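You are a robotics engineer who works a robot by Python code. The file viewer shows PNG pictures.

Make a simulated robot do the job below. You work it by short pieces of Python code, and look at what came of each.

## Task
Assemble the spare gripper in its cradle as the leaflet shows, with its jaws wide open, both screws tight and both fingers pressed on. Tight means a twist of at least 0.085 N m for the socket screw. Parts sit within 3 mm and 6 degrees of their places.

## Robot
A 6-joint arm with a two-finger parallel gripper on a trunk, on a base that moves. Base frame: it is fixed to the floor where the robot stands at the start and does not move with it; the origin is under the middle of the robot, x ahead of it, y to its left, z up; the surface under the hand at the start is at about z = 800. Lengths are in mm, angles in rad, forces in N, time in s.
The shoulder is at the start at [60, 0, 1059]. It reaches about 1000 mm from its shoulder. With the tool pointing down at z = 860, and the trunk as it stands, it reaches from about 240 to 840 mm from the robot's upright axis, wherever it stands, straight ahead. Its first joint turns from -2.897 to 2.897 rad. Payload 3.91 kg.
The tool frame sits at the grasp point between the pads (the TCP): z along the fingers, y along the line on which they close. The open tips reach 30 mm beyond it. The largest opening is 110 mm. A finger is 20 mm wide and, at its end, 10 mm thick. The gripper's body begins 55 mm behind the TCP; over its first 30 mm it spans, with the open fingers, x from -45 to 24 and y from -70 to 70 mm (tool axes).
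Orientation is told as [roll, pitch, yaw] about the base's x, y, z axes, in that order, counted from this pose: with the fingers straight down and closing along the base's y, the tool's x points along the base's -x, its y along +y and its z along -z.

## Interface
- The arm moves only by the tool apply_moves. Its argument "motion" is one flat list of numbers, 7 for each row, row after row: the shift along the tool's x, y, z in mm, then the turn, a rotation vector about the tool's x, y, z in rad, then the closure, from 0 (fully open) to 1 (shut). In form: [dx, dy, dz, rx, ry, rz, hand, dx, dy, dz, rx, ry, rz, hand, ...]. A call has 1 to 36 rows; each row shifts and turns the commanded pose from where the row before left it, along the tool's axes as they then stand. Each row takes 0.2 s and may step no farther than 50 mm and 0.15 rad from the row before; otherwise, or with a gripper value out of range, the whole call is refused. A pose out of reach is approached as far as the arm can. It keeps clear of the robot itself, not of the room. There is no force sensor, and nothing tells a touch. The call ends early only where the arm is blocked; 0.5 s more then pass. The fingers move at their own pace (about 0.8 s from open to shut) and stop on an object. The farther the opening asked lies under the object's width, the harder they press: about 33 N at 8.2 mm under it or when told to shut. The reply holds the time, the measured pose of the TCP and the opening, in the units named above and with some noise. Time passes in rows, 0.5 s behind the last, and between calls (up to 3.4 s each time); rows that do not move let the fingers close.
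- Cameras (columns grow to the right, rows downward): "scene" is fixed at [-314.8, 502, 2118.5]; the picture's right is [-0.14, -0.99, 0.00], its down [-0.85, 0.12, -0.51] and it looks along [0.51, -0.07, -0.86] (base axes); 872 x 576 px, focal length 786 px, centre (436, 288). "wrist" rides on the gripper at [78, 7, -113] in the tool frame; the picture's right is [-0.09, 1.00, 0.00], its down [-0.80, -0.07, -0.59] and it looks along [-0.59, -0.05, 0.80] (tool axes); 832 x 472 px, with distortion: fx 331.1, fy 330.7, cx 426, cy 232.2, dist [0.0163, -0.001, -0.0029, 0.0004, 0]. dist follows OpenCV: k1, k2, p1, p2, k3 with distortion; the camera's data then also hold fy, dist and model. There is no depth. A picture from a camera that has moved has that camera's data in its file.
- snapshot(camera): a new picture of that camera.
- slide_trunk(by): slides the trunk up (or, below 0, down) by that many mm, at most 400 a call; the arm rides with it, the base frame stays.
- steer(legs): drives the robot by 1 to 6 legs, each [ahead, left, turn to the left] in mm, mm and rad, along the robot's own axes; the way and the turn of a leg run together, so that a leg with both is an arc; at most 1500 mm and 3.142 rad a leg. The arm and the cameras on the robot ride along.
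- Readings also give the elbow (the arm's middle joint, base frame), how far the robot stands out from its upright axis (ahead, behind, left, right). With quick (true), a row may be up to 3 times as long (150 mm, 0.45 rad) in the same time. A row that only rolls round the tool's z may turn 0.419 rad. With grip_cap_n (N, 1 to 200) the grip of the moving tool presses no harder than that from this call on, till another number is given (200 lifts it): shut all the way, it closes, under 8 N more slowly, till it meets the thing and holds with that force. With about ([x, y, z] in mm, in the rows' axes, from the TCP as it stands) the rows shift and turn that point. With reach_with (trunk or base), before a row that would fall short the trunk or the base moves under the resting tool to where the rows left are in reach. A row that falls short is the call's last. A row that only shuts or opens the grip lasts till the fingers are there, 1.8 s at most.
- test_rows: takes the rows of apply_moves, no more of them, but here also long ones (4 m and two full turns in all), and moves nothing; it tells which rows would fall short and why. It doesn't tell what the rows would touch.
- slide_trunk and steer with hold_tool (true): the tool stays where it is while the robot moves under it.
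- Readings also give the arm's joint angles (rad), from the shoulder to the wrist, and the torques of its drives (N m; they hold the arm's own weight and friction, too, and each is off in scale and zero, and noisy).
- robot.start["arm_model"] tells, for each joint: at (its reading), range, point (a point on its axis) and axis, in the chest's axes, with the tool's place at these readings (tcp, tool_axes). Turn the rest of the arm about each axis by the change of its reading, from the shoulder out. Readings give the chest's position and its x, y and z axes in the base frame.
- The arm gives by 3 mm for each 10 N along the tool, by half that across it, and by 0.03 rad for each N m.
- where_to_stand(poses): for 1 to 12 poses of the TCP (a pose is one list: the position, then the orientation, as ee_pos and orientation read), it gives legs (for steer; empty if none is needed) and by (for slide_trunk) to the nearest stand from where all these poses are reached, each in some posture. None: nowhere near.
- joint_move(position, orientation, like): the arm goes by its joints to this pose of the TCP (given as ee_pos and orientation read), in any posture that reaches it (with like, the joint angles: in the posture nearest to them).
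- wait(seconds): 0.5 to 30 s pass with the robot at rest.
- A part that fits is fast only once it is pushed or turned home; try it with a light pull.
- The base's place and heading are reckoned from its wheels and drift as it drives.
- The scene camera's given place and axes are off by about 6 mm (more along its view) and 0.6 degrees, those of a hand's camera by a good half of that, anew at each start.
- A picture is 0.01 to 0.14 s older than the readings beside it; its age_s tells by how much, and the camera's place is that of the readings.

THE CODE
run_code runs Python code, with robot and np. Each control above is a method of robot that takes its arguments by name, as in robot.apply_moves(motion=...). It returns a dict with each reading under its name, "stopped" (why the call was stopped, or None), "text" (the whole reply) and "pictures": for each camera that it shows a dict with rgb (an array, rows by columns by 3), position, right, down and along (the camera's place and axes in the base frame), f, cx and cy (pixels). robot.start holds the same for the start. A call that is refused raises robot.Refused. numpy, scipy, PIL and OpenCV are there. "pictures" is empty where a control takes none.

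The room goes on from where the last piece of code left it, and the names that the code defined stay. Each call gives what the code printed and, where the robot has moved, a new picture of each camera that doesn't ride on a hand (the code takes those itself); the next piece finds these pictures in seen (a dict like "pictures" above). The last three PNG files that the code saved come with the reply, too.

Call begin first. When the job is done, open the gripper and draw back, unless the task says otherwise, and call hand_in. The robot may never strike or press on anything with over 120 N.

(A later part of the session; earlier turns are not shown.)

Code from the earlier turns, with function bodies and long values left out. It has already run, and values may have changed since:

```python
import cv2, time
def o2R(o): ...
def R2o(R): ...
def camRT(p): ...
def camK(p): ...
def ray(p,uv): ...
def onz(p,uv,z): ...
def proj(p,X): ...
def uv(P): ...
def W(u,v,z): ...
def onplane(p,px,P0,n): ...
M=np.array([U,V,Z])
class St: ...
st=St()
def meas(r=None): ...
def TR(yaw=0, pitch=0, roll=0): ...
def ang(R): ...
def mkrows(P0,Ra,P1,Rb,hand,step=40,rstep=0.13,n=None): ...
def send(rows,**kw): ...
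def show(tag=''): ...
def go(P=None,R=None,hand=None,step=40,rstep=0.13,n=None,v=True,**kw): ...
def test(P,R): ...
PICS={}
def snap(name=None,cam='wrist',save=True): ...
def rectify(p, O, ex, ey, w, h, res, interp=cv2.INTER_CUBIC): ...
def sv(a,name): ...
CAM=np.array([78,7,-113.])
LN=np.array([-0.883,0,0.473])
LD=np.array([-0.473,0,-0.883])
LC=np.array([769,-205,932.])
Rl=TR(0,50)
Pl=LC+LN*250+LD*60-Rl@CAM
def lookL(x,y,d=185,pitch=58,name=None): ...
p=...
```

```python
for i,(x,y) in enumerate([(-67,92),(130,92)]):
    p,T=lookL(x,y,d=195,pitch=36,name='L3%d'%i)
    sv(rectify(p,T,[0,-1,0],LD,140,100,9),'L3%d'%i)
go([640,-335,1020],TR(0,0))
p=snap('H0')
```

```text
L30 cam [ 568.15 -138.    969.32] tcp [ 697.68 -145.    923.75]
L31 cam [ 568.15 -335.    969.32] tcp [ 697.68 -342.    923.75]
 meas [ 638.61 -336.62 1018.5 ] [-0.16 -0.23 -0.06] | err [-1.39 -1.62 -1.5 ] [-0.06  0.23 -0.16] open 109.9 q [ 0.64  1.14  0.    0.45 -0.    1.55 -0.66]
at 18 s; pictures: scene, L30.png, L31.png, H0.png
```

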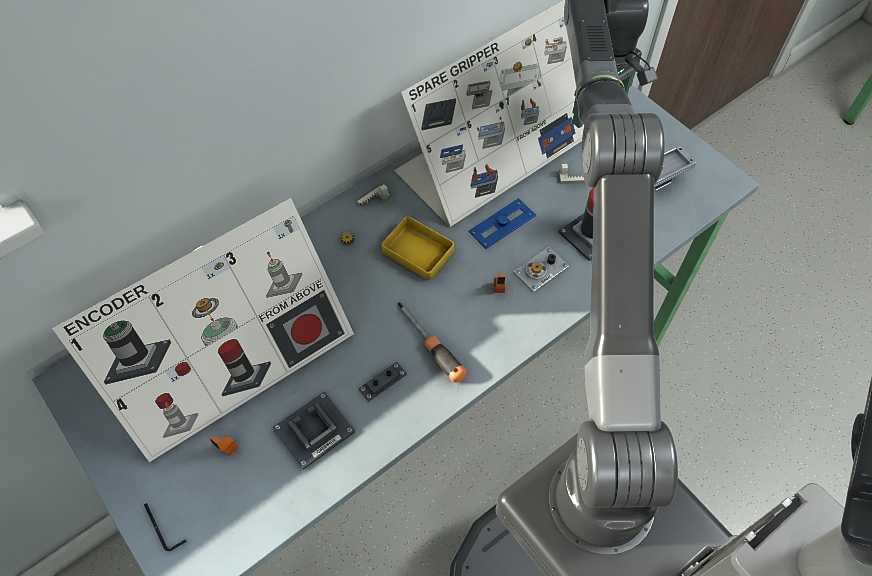

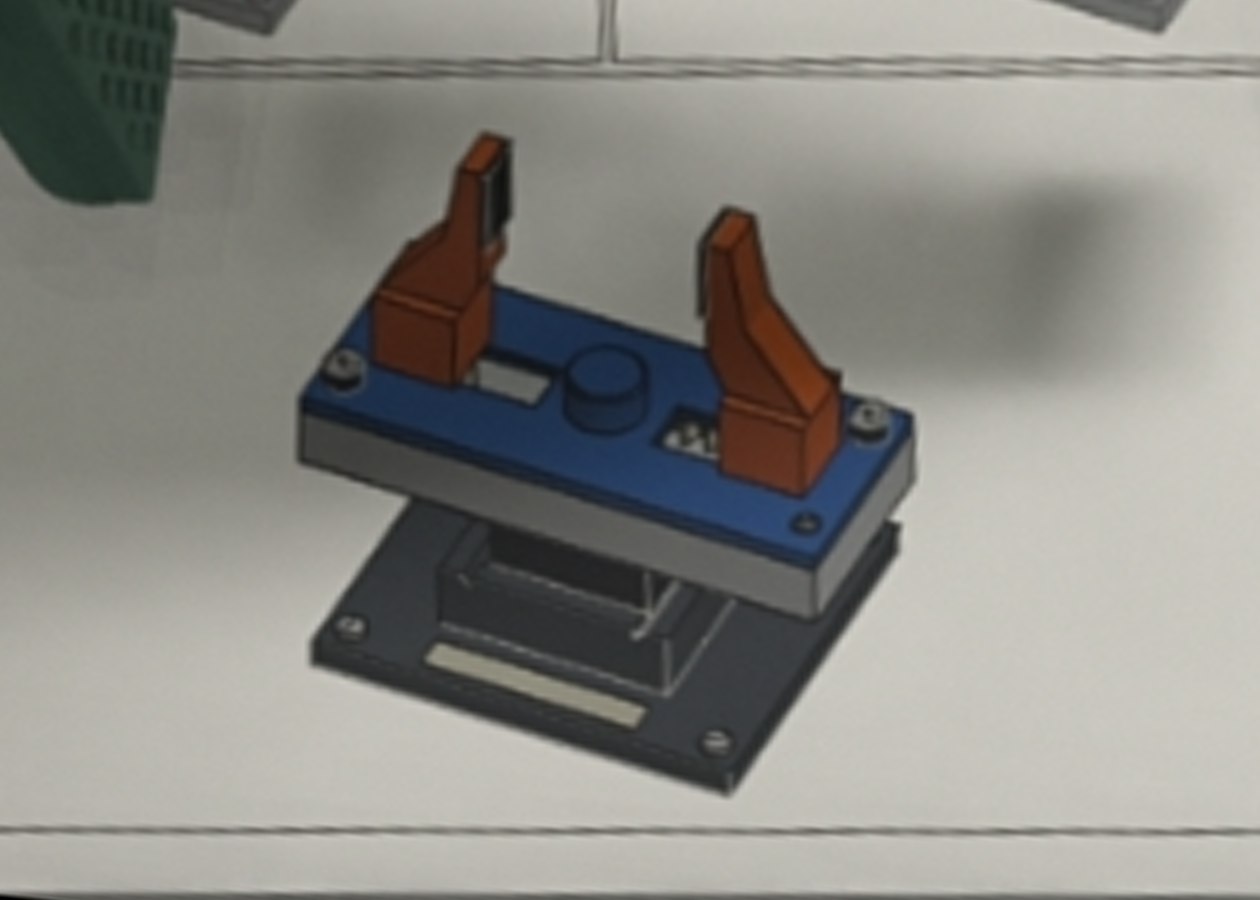

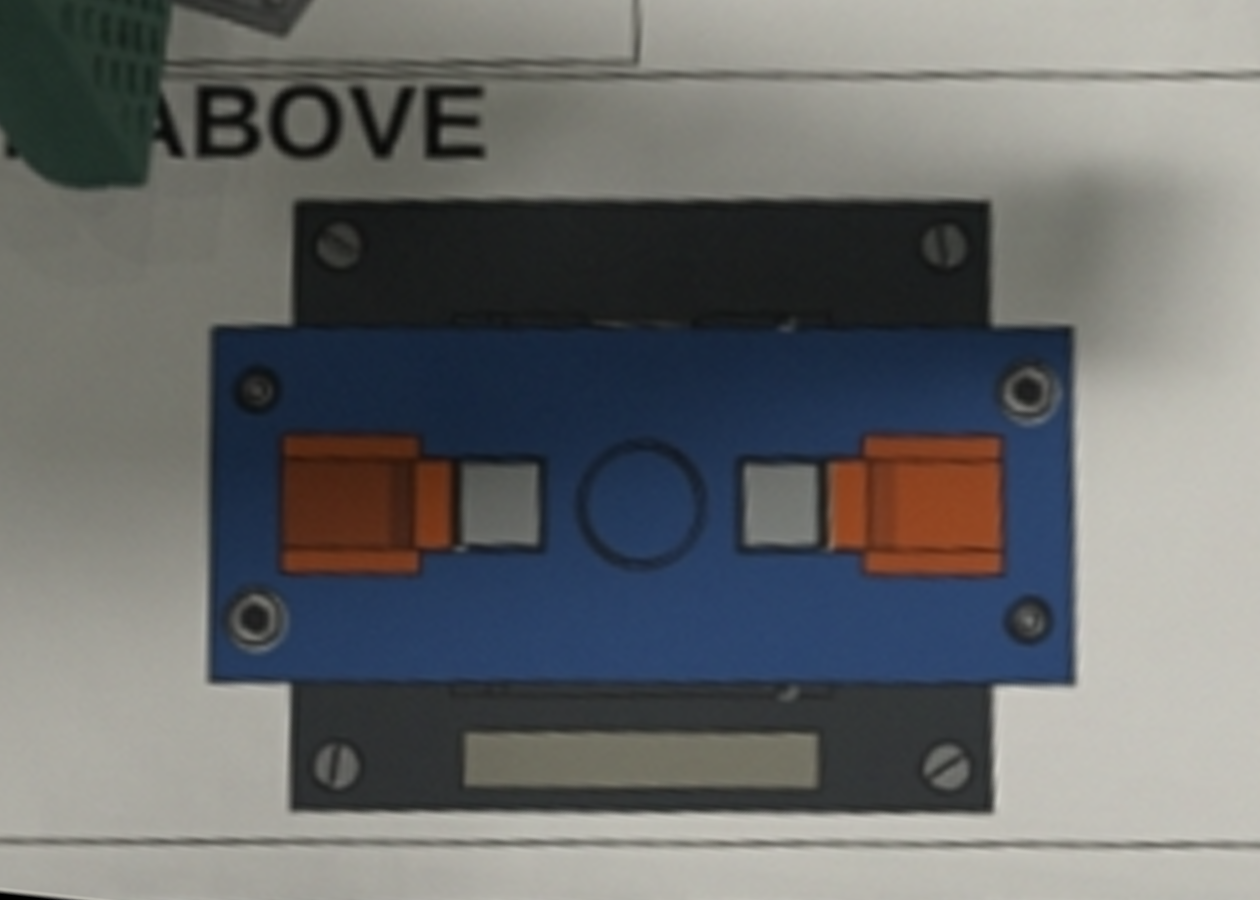

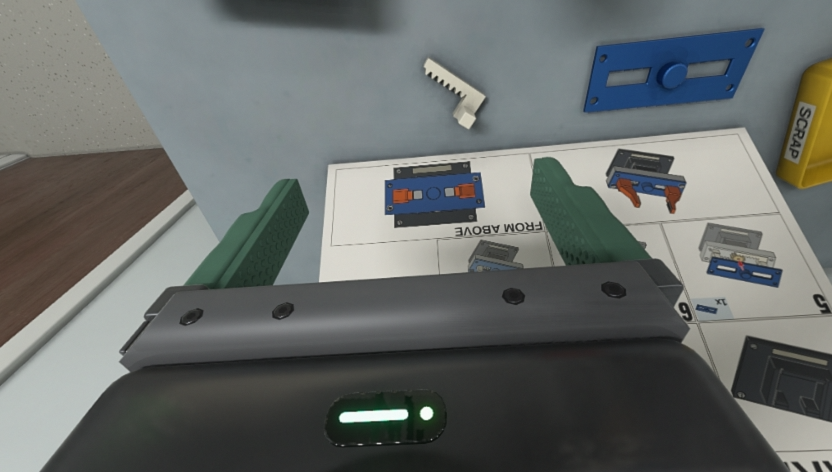

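```python
def lookpose(T,d=190,yaw=0,pitch=0,off=17,roll=0):
    R=TR(yaw,pitch,roll)
    dirv=R@np.array([-np.sin(np.radians(off)),0,np.cos(np.radians(off))])
    C=np.array(T,float)-dirv*d
    return C-R@CAM,R
def look(T,d=190,yaw=0,pitch=0,name=None,off=17,roll=0,save=False,v=True):
    P,R=lookpose(T,d,yaw,pitch,off,roll); go(P,R,v=v); return snap(name,save=save)
def top(p,c,w=160,h=160,res=6):
    return rectify(p,c,[0,-1,0],[-1,0,0],w,h,res)
p=look([523,-423,850],200,0,0,'H1',save=True)
sv(top(p,[523,-423,850]),'H1r')
for i in range(5):
    q=snap(); print(q['position'],q['right']*1000,q['along']*1000)
for i in range(5):
    r=robot.wait(seconds=0.5); print(M@np.array(r['ee_pos']),r['orientation'],r['joint angles'],r['joint torques'],r['chest position'])
```

```text
meas [ 540.09 -428.48  928.7 ] [-0.16 -0.23  0.  ] | err [-2.43  1.52  0.44] [ 0.    0.23 -0.16] open 109.9 q [ 0.82  1.23  0.    0.53 -0.    1.38 -0.84]
[ 462.91 -421.62 1040.8 ] [ 89.09 996.04   1.5 ] [ 590.    -51.62 -805.8 ]
[ 462.91 -421.62 1040.8 ] [ 89.09 996.04   1.5 ] [ 590.    -51.62 -805.8 ]
[ 462.91 -421.62 1040.8 ] [ 89.09 996.04   1.5 ] [ 590.    -51.62 -805.8 ]
[ 462.91 -421.62 1040.8 ] [ 89.09 996.04   1.5 ] [ 590.    -51.62 -805.8 ]
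[ 462.91 -421.62 1040.8 ] [ 89.09 996.04   1.5 ] [ 590.    -51.62 -805.8 ]
[ 540.16 -428.76  928.5 ] [0.0, 0.004, 0.523] [0.824, 1.225, 0.0, 0.531, -0.003, 1.386, -0.841] [-0.18, -29.37, -0.17, -7.31, -1.21, -0.01, -0.15] [-45.6, 162.4, 1058.1]
[ 540.3  -428.72  928.6 ] [0.0, 0.004, 0.523] [0.824, 1.225, 0.0, 0.531, -0.003, 1.386, -0.841] [-0.1, -29.19, -0.11, -7.41, -1.16, 0.04, -0.19] [-45.6, 162.4, 1058.1]
[ 540.35 -428.63  928.6 ] [0.0, 0.004, 0.523] [0.824, 1.225, 0.0, 0.531, -0.003, 1.386, -0.841] [-0.26, -28.88, -0.25, -7.13, -1.18, 0.04, -0.18] [-45.6, 162.4, 1058.1]
[ 540.35 -428.63  928.6 ] [0.0, 0.004, 0.523] [0.824, 1.225, 0.0, 0.531, -0.003, 1.386, -0.841] [-0.21, -28.97, -0.44, -7.42, -1.19, 0.02, -0.14] [-45.6, 162.4, 1058.1]
[ 540.35 -428.63  928.6 ] [0.0, 0.004, 0.523] [0.824, 1.225, 0.0, 0.531, -0.003, 1.386, -0.841] [-0.2, -28.92, -0.24, -7.22, -1.17, 0.04, -0.18] [-45.6, 162.4, 1058.1]
at 22 s; pictures: scene, H1.png, H1r.png
```

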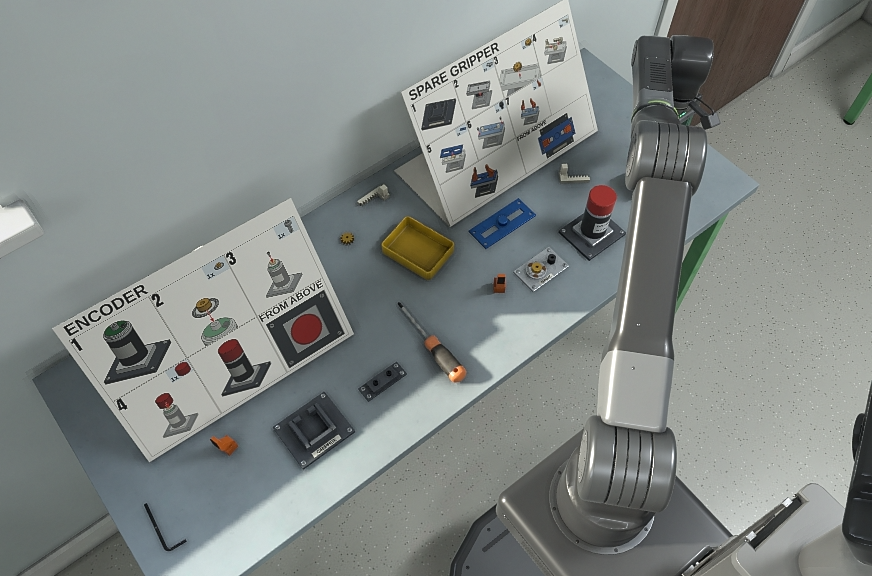

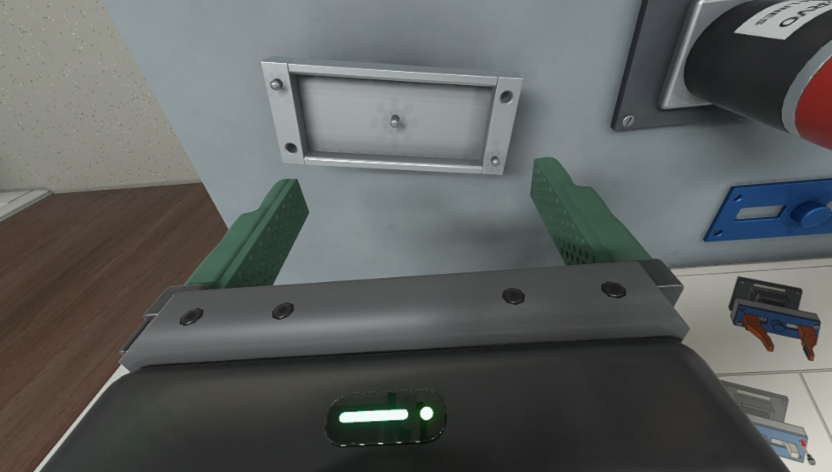

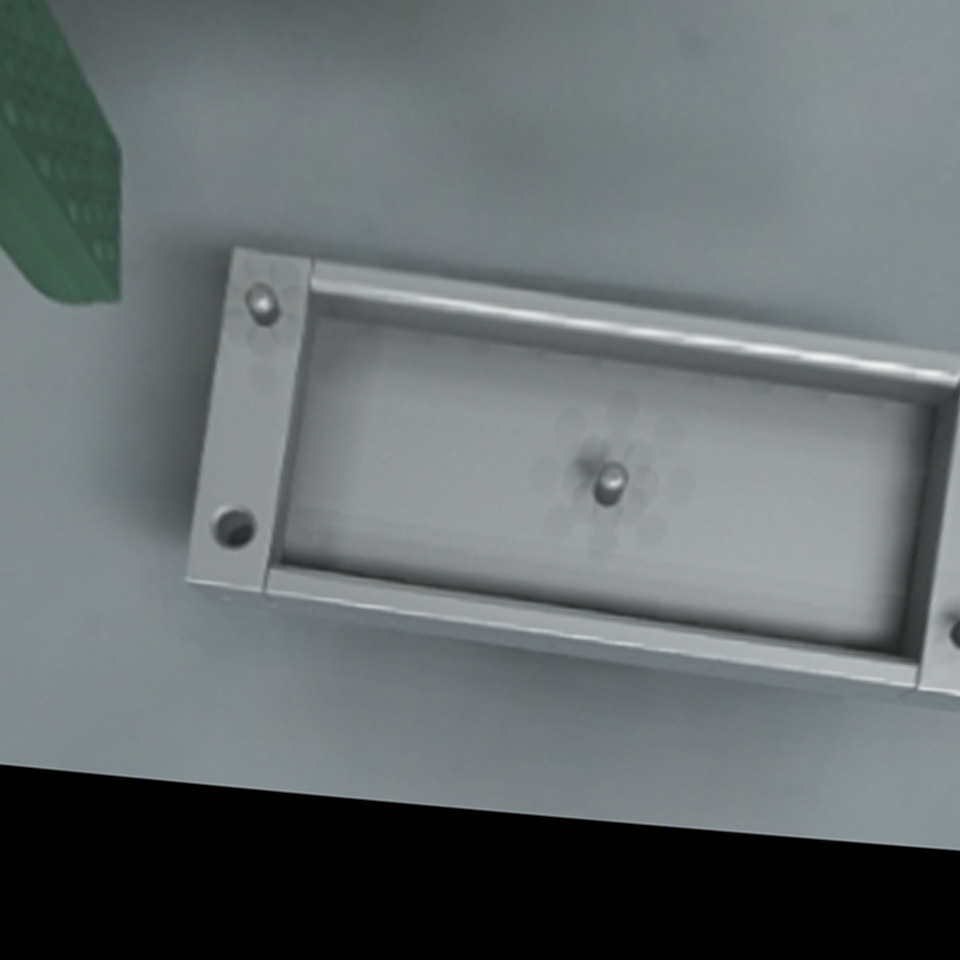

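```python
HC=np.array([522,-441,825.])
for yaw,pitch in [(0,42),(60,42),(100,42)]:
    P,R=lookpose(HC,200,yaw,pitch); print(P,P+R@CAM,test(P,R))
def zoom(p,T,w=300,h=200,s=4,name=None,flip=True):
    c=proj(p,T)[0]; 
    A=np.array([[s,0,w*s/2-c[0]*s],[0,s,h*s/2-c[1]*s]])
    im=cv2.warpAffine(p['rgb'],A,(w*s,h*s),flags=cv2.INTER_CUBIC)
    if flip: im=im[::-1,::-1].copy()
    if name: sv(im,name)
    return im
p=look(HC,200,0,42,'H2'); zoom(p,HC,name='H2z')
```

```text
[ 484.14 -448.    896.22] [ 350.57 -441.    928.01] every row is in reach
[ 509.13 -477.28  896.22] [ 436.28 -589.47  928.01] would fall short: row 4 (row 4: joint 3 at its end (1 is at the shoulder); short by 18.0 mm and 0.314 rad; no clear posture reaches the last pose from here; it does with the base 0.0 mm ahead and -200.0 to the left; it does with the tool turned by [-0.367, -0.279, -0.244] rad about the base axes; with reach_with the robot looks for a place from which the rows are in reach)
[ 535.47 -477.07  896.22] [ 551.77 -609.83  928.01] would fall short: row 3, 4, 5 (row 3: joint 3 at its end (1 is at the shoulder); short by 12.0 mm and 0.349 rad; no clear posture reaches the last pose from here; it does with the base 0.0 mm ahead and -200.0 to the left; with reach_with the robot looks for a place from which the rows are in reach)
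 meas [ 482.78 -446.56  896.  ] [ 0.18 42.11 -0.23] | err [-1.37  1.44 -0.22] [-0.17 -0.11  0.03] open 109.9 q [ 1.1   1.12  0.    0.88  0.83  0.95 -1.56]
at 24 s; pictures: scene, H2z.png
```

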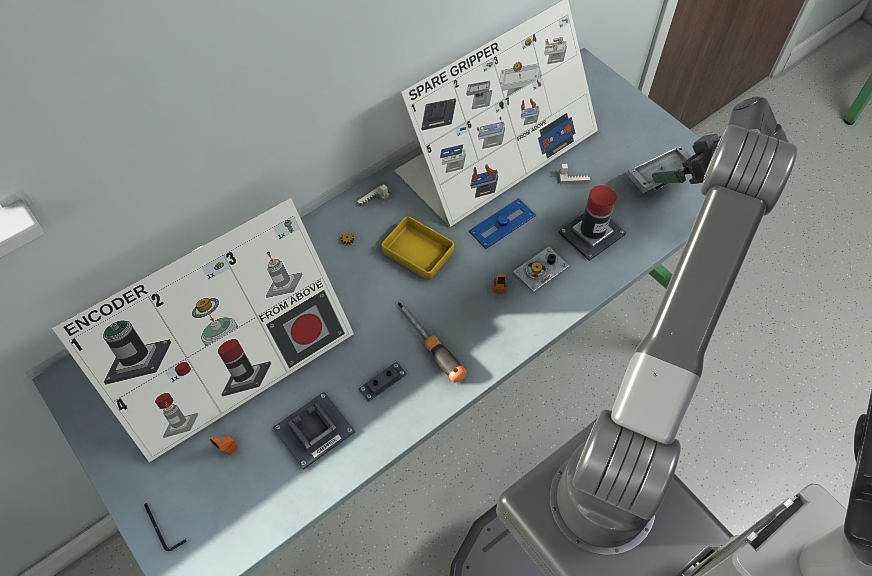

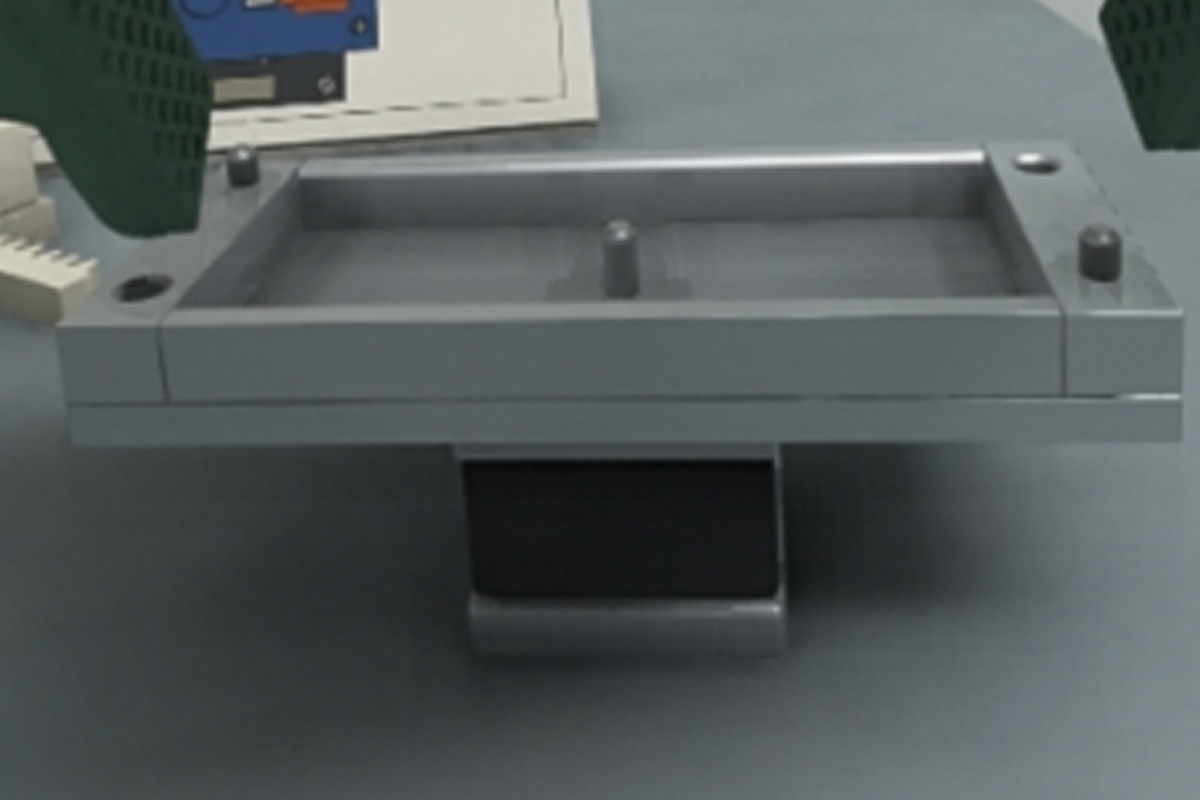

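```python
go([520,-440,1010],TR(0,10),v=False)
go([640,-300,1010],TR(0,0),v=False)
p=look([640,-290,810],190,0,0,'RB0'); sv(top(p,[640,-290,810],120,120,7),'a')
go([640,-200,960],v=False)
p=look([635,-105,803],190,0,0,'CV0'); sv(top(p,[635,-105,803],170,120,7),'b')
p=look([525,5,815],200,0,0,'FB0'); sv(top(p,[525,5,800],120,120,7),'c')
```

```text
meas [ 661.48 -298.21  877.  ] [-0.16 -0.06 -0.17] | err [-0.97 -1.21 -1.7 ] [-0.17  0.06 -0.16] open 109.9 q [ 0.58  1.25  0.    0.64 -0.    1.25 -0.59]
 meas [ 656.1  -110.45  871.6 ] [-0.16 -0.06 -0.17] | err [-1.35  1.55 -0.1 ] [-0.17  0.06 -0.16] open 109.9 q [ 0.33  1.03  0.    1.14 -0.01  0.97 -0.35]
 meas [543.18  -1.21 894.8 ] [-0.16 -0.06 -0.29] | err [-1.35  0.79  1.54] [-0.29  0.06 -0.16] open 109.9 q [ 0.19  0.77  0.    1.65 -0.01  0.72 -0.2 ]
at 32 s; pictures: scene, a.png, b.png, c.png
```

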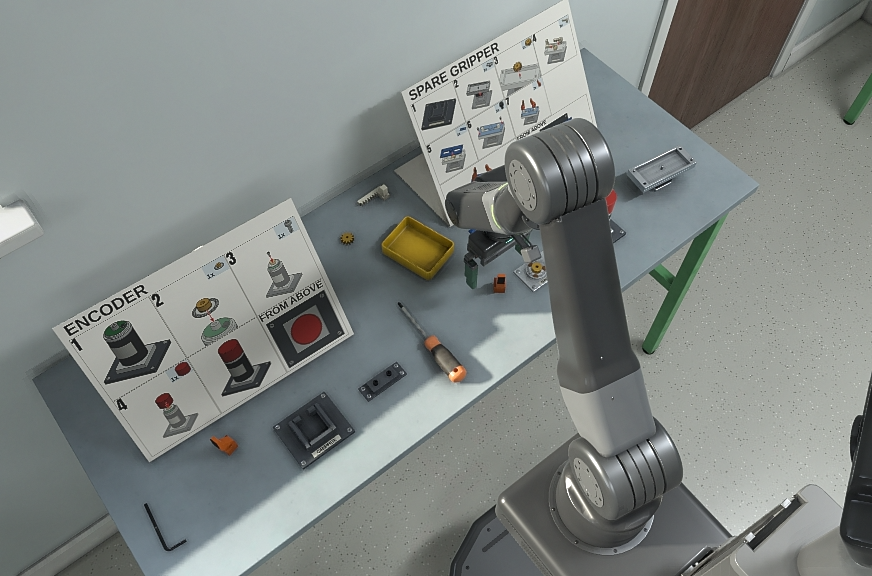

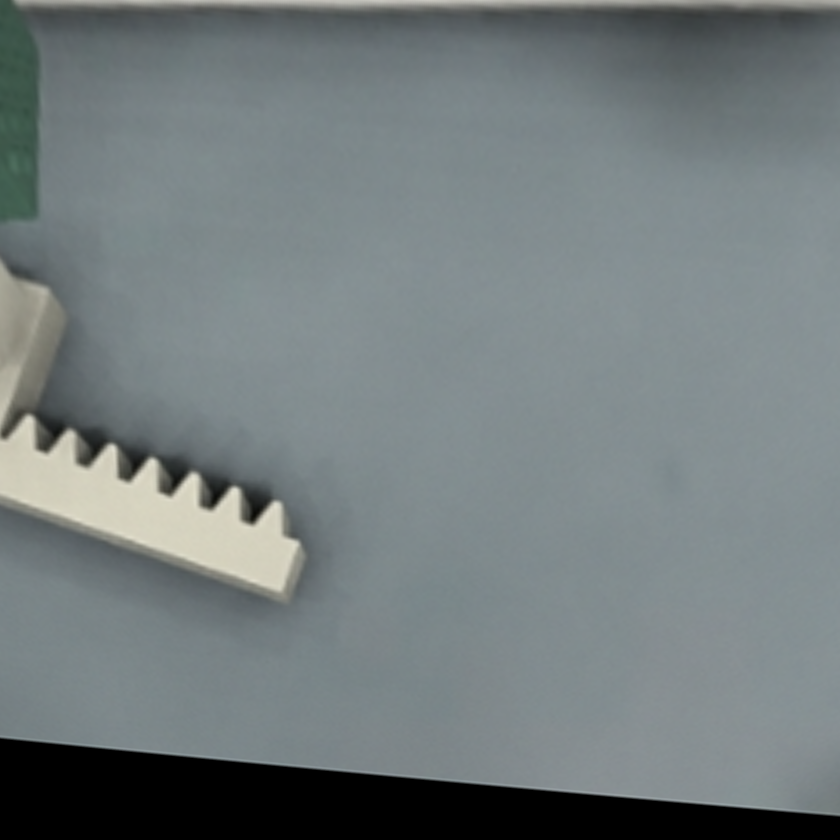

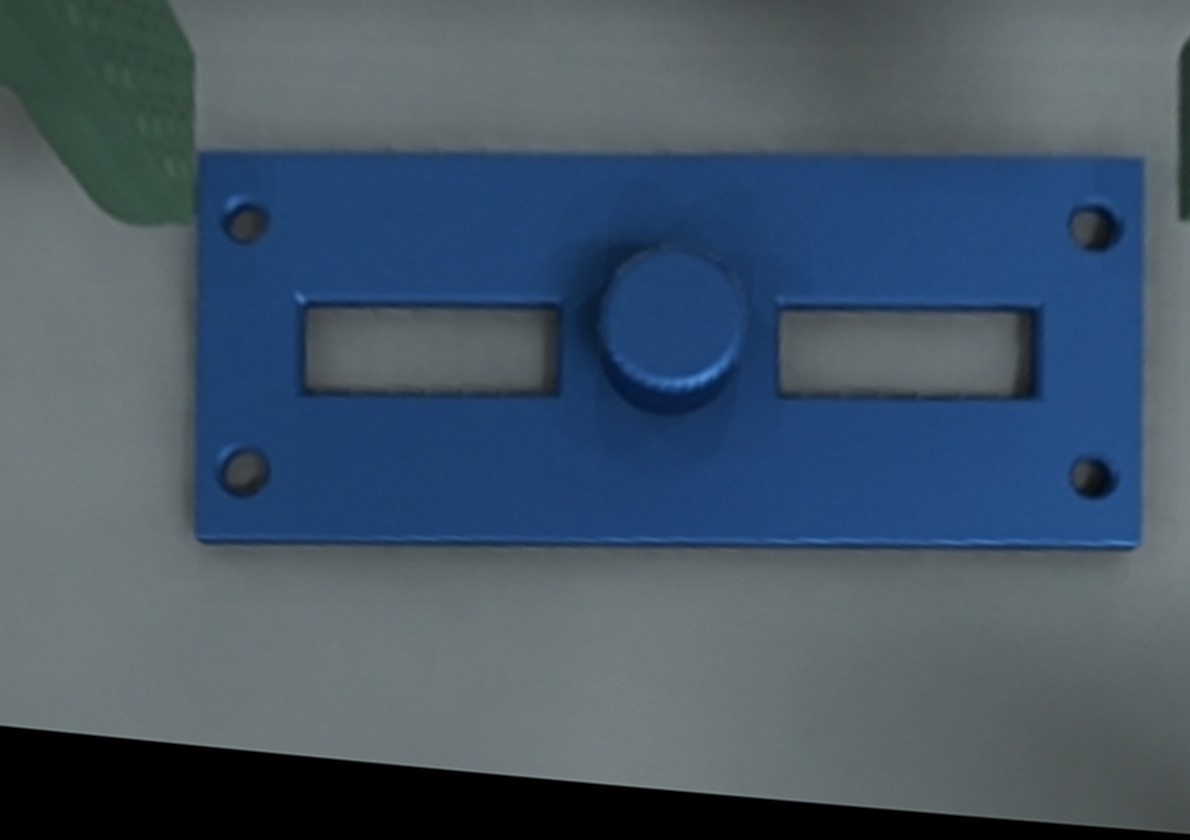

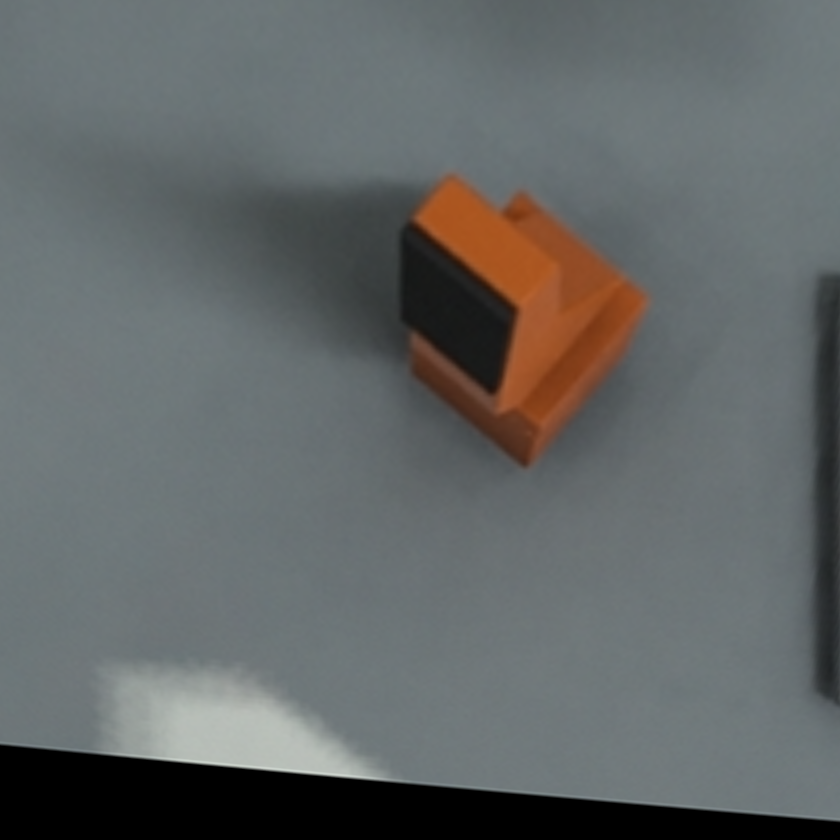

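```python
go([540,150,1000],v=False)
p=PICS['H0']
for px in [(428,65),(480,100),(467,122)]: print(onz(p,px,810))
p=PICS['RB0']; print(p['position'],p['age_s']); sv(p['rgb'],'a')
sv(top(PICS['H0'],[640,-290,810],200,200,4),'b')
```

```text
[ 617.  -332.5  810. ]
[ 650.51 -287.06  810.  ]
[ 669.66 -299.39  810.  ]
[ 583.24 -289.58  990.1 ] 0.032
at 34 s; pictures: scene, a.png, b.png
```

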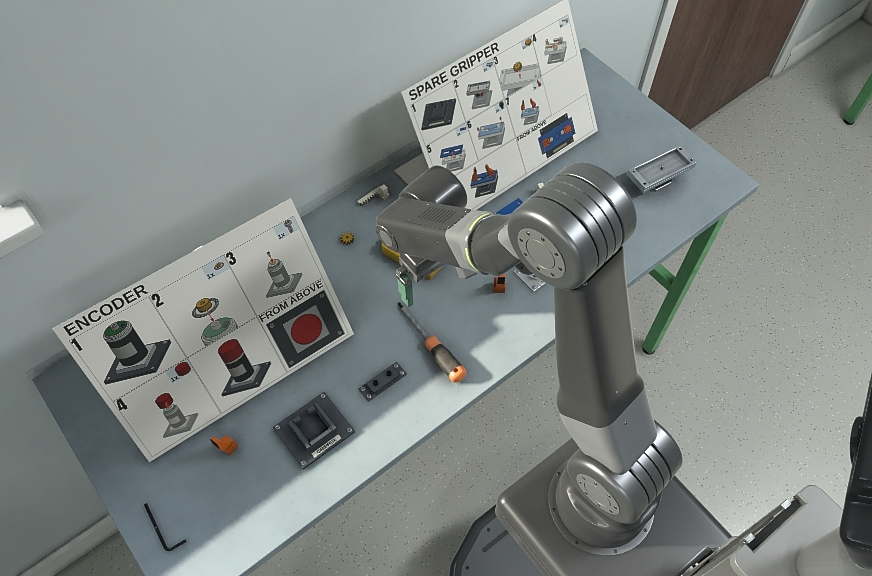

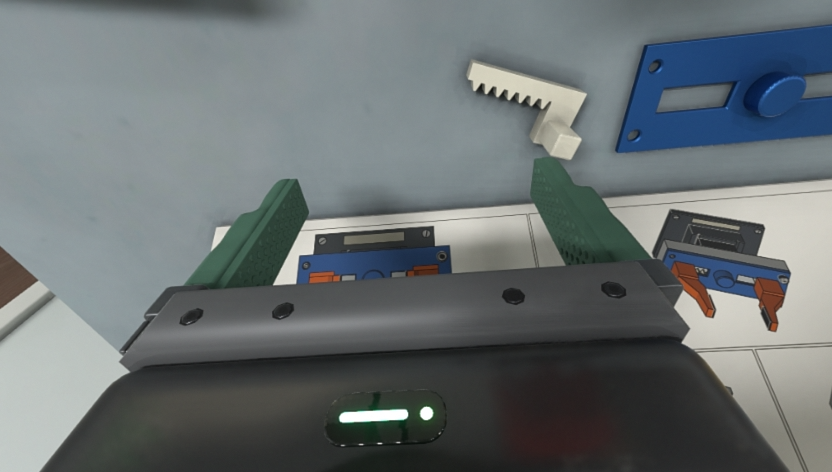

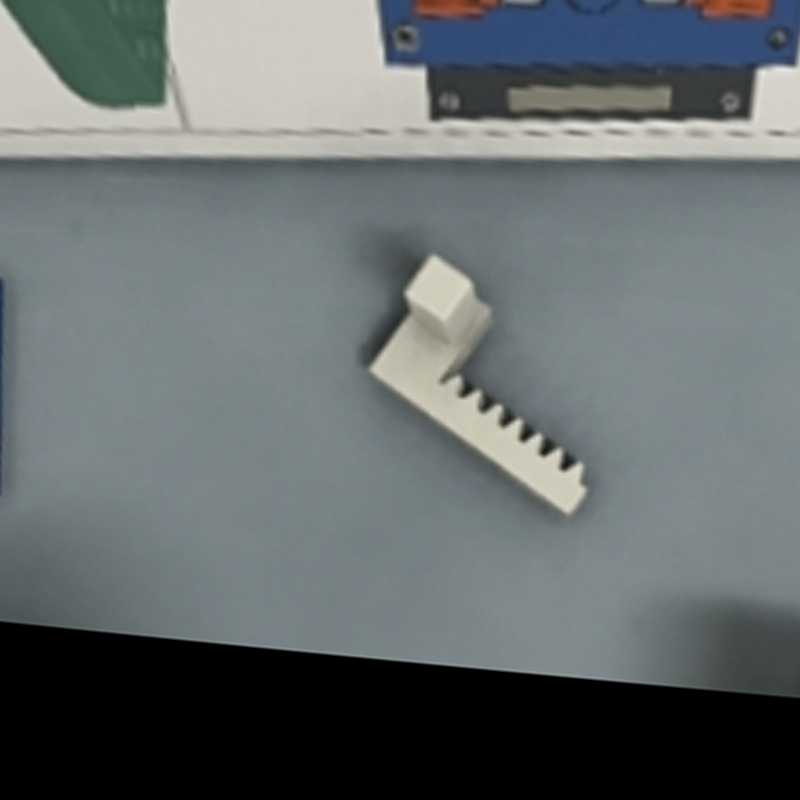

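```python
go([700,140,1000],v=False)
P,R=lookpose([815,125,805],240,0,8); print(P,test(P,R))
p=look([815,125,805],240,0,8,'G0',save=True); sv(top(p,[815,115,805],240,160,5),'b')
```

```text
[806.54 118.   921.47] every row is in reach
 meas [805.52 119.52 919.9 ] [-0.11  7.91 -0.11] | err [-1.02  1.52 -1.57] [-0.11  0.09 -0.12] open 109.9 q [-0.05  1.08  0.    0.87 -0.01  1.05  0.04]
at 37 s; pictures: scene, G0.png, b.png
```

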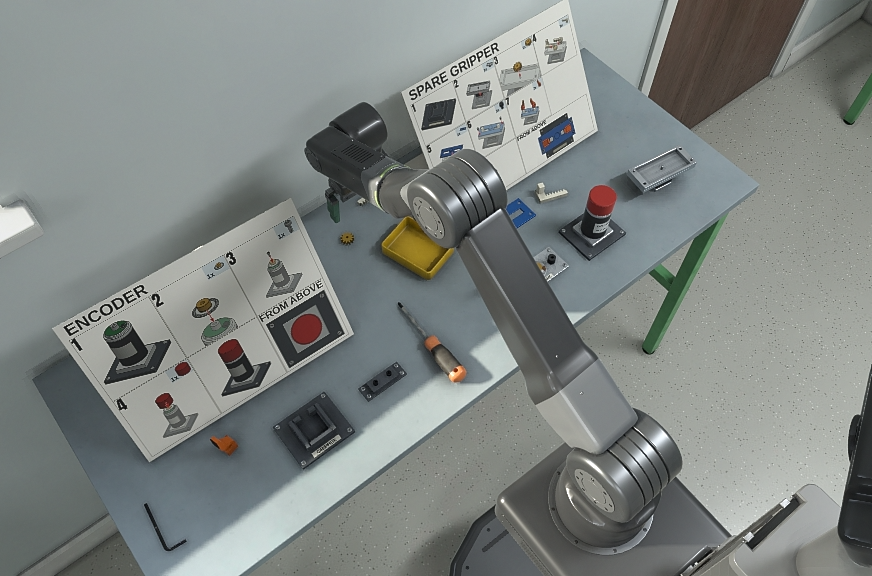

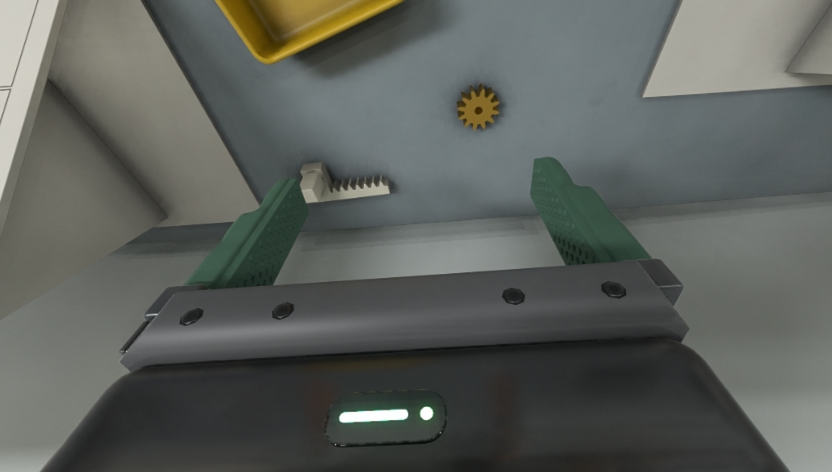

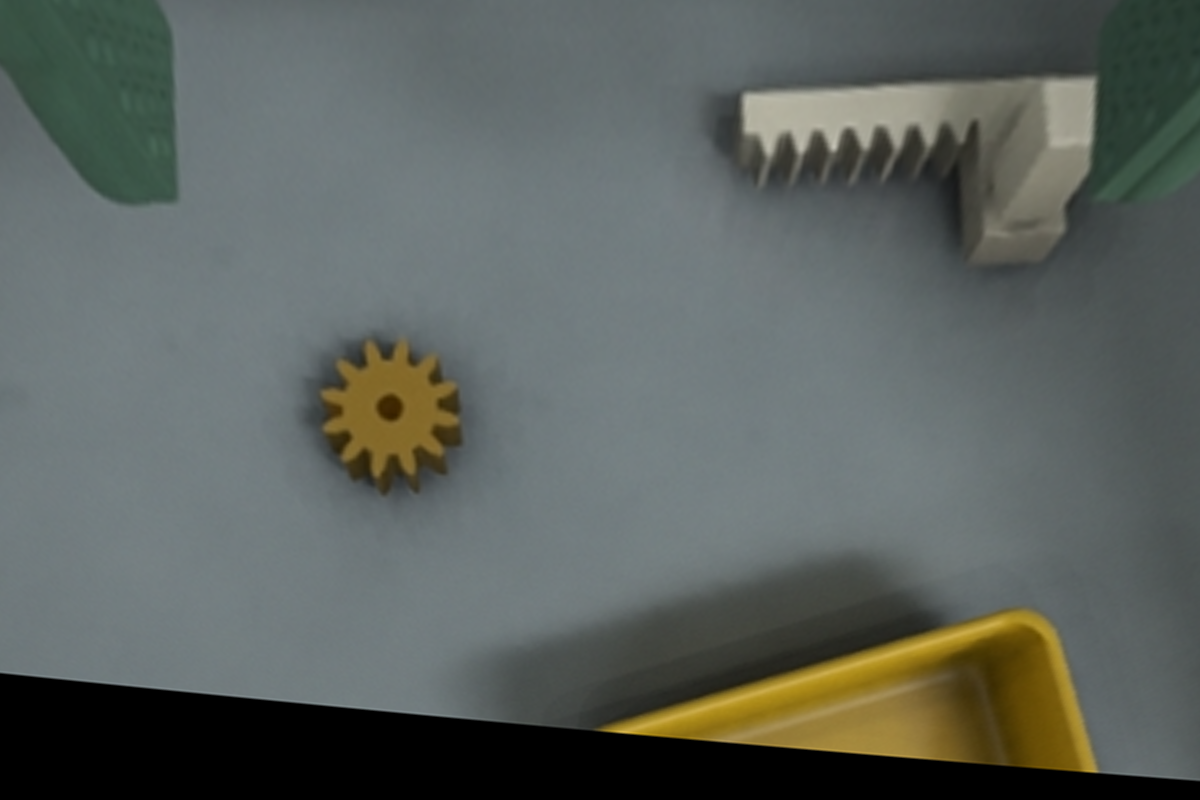

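```python
go([640,140,1000],TR(0,0),v=False)
go([520,285,960],v=False)
p=look([505,290,810],190,0,0,'S0'); sv(top(p,[505,290,810],130,90,9),'a')
go(st.P+[0,0,30],v=False)
p=look([503,440,810],200,0,0,'C0'); sv(top(p,[503,440,806],150,130,8),'b'); sv(p['rgb'],'c')
```

```text
meas [527.11 284.1  877.  ] [-0.22  0.06 -0.17] | err [-0.33  1.1  -1.7 ] [-0.17 -0.06 -0.22] open 109.9 q [-0.44  0.77  0.    1.74 -0.01  0.63  0.43]
 meas [522.25 435.5  887.3 ] [-0.22  0.06 -0.23] | err [-0.28  2.5  -0.96] [-0.23 -0.06 -0.22] open 109.9 q [-0.72  0.83  0.    1.55 -0.01  0.76  0.71]
at 43 s; pictures: scene, a.png, b.png, c.png
```

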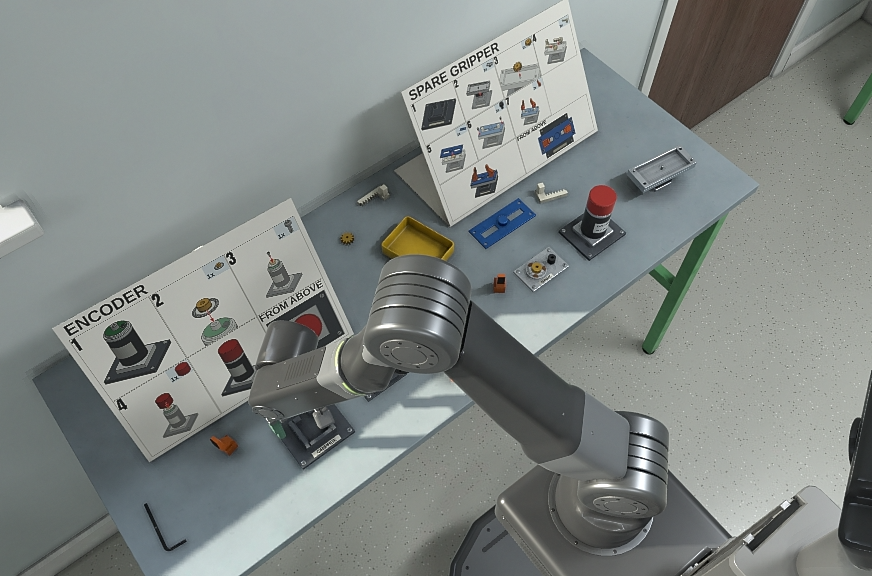

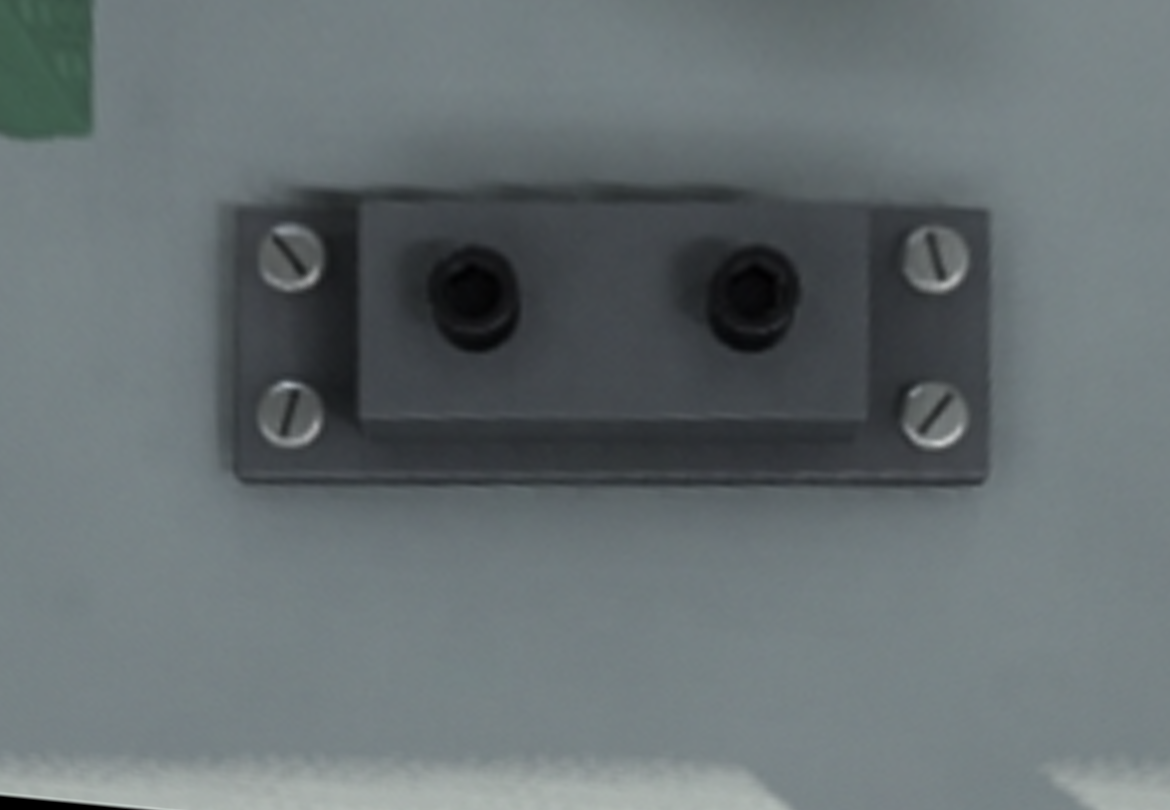

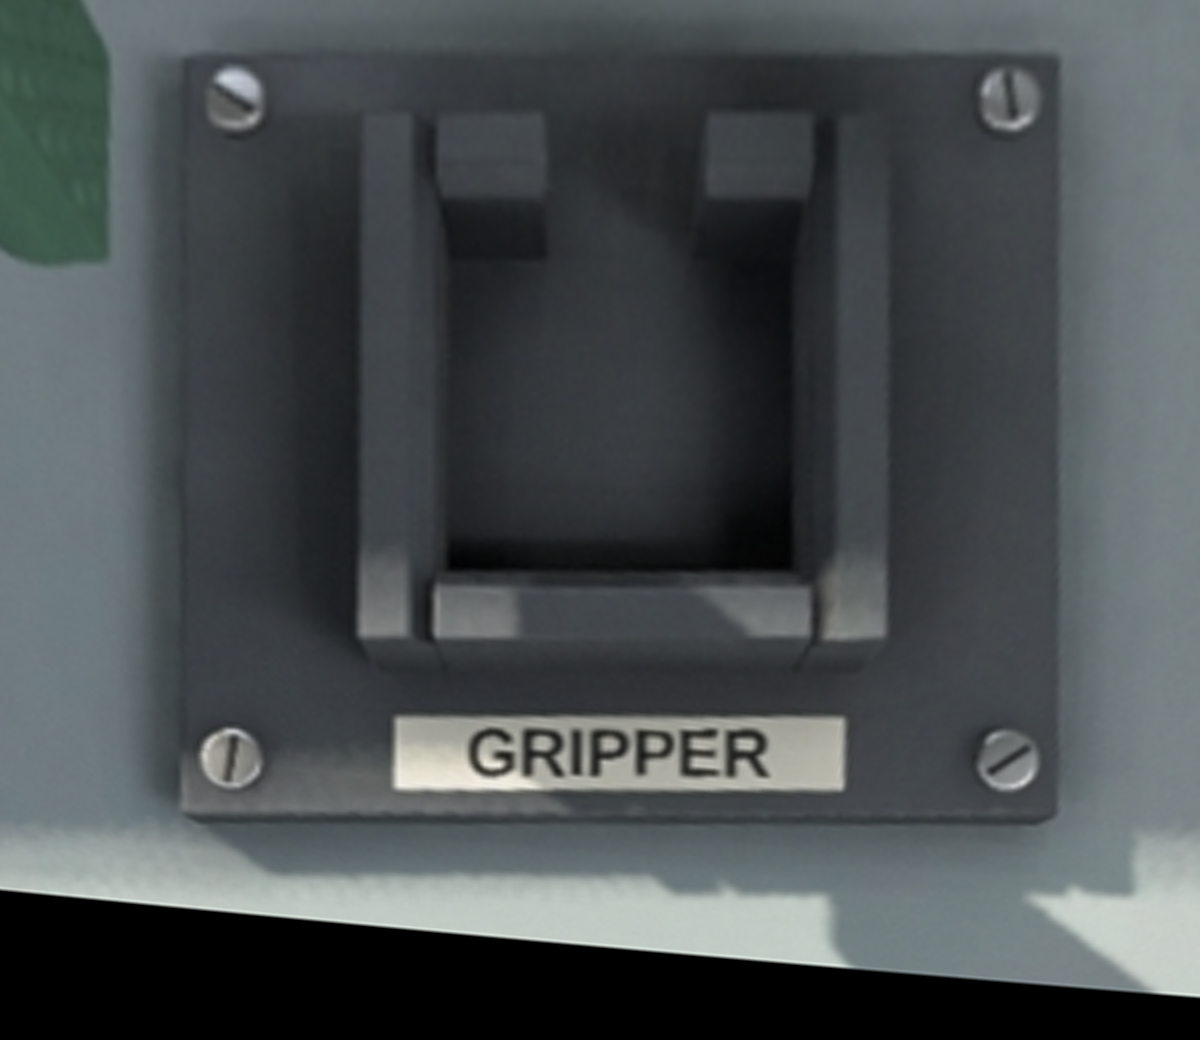

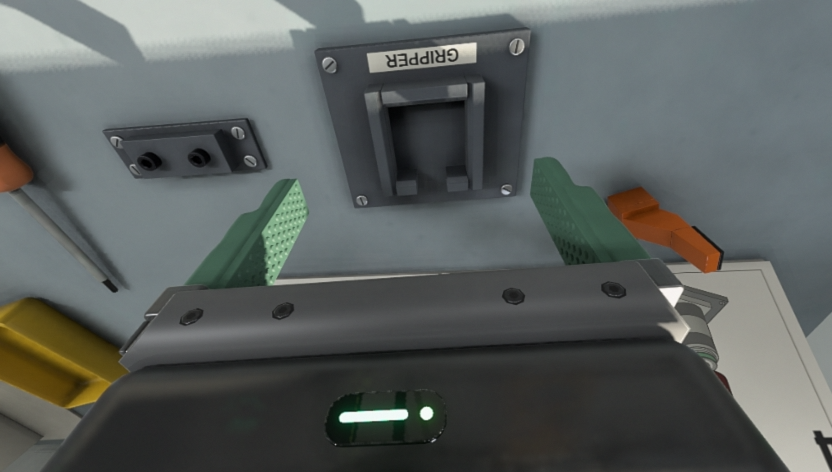

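```python
CR=np.array([510,437,808.])
go(st.P+[0,0,40],v=False)
views=[(0,0,215,17),(45,0,215,17),(90,0,215,17),(135,0,215,17),(180,0,215,17),(180,-12,260,20),(135,12,250,20),(90,20,230,20),(90,-15,250,20),(45,10,300,20),(0,25,225,20),(0,-15,250,20),(0,0,320,17),(-45,0,215,17),(-90,0,215,17),(-120,0,230,20),(-90,20,230,20),(-45,-12,260,20)]
CAL=[]
for i,(yaw,pitch,d,off) in enumerate(views):
    P,R=lookpose(CR,d,yaw,pitch,off)
    t=test(P,R)
    if 'every row' not in t: print(i,t); continue
    go(P,R,v=False); robot.wait(seconds=0.5)
    p=snap('K%d'%i,save=False); CAL.append('K%d'%i); print(i,P,st.last['joint angles'])
tiles=[top(PICS[k],[510,437,807],130,130,2.5) for k in CAL]
while len(tiles)%5: tiles.append(tiles[0]*0)
sv(np.vstack([np.hstack(tiles[i:i+5]) for i in range(0,len(tiles),5)]),'a')
```

```text
0 [525.14 430.   900.61] [-0.714, 0.798, 0.0, 1.552, -0.005, 0.791, 0.7]
1 [525.66 442.76 900.61] [-0.731, 0.81, 0.0, 1.525, 0.002, 0.81, -0.079]
2 [517.   452.14 900.61] [-0.756, 0.806, 0.0, 1.532, 0.003, 0.805, -0.841]
3 [504.24 452.66 900.61] [-0.775, 0.792, 0.0, 1.566, 0.002, 0.784, -1.604]
4 [494.86 444.   900.61] [-0.775, 0.773, 0.0, 1.606, 0.0, 0.766, -2.386]
5 [493.38 444.   938.72] [-0.838, 0.66, 0.0, 1.744, -0.269, 0.609, -2.108]
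6 [538.07 418.83 925.7 ] [-0.595, 0.78, 0.0, 1.447, 0.248, 0.969, -1.925]
7 [517.   401.1  904.68] [-0.529, 0.731, 0.0, 1.635, 0.508, 0.667, -1.449]
8 [517.   461.31 927.71] [-0.84, 0.829, 0.0, 1.433, -0.204, 1.075, -0.639]
9 [477.08 394.18 970.07] [-0.717, 0.522, 0.0, 1.801, 0.017, 0.648, -0.099]
10 [469.35 430.   897.65] [-0.799, 0.717, 0.0, 2.065, -1.445, 0.302, 2.169]
11 [534.31 430.   927.71] [-0.637, 0.841, 0.0, 1.339, 0.166, 1.183, 0.536]
12 [ 494.44  430.   1001.02] [-0.75, 0.585, 0.0, 1.567, 0.003, 0.993, 0.731]
13 [515.76 421.34 900.61] [-0.712, 0.78, 0.0, 1.595, 0.003, 0.766, 1.473]
14 [503.   421.86 900.61] [-0.733, 0.764, 0.0, 1.625, -0.005, 0.754, 2.288]
15 [504.27 441.08 911.13] [-0.759, 0.763, 0.0, 1.583, -0.003, 0.799, 2.834]
16 [503.   472.9  904.68] [-0.894, 0.894, 0.0, 1.419, -0.25, 1.112, 2.583]
17 [516.8  420.3  938.72] [-0.618, 0.73, 0.0, 1.497, 0.251, 0.967, 1.234]
at 82 s; pictures: scene, a.png
```

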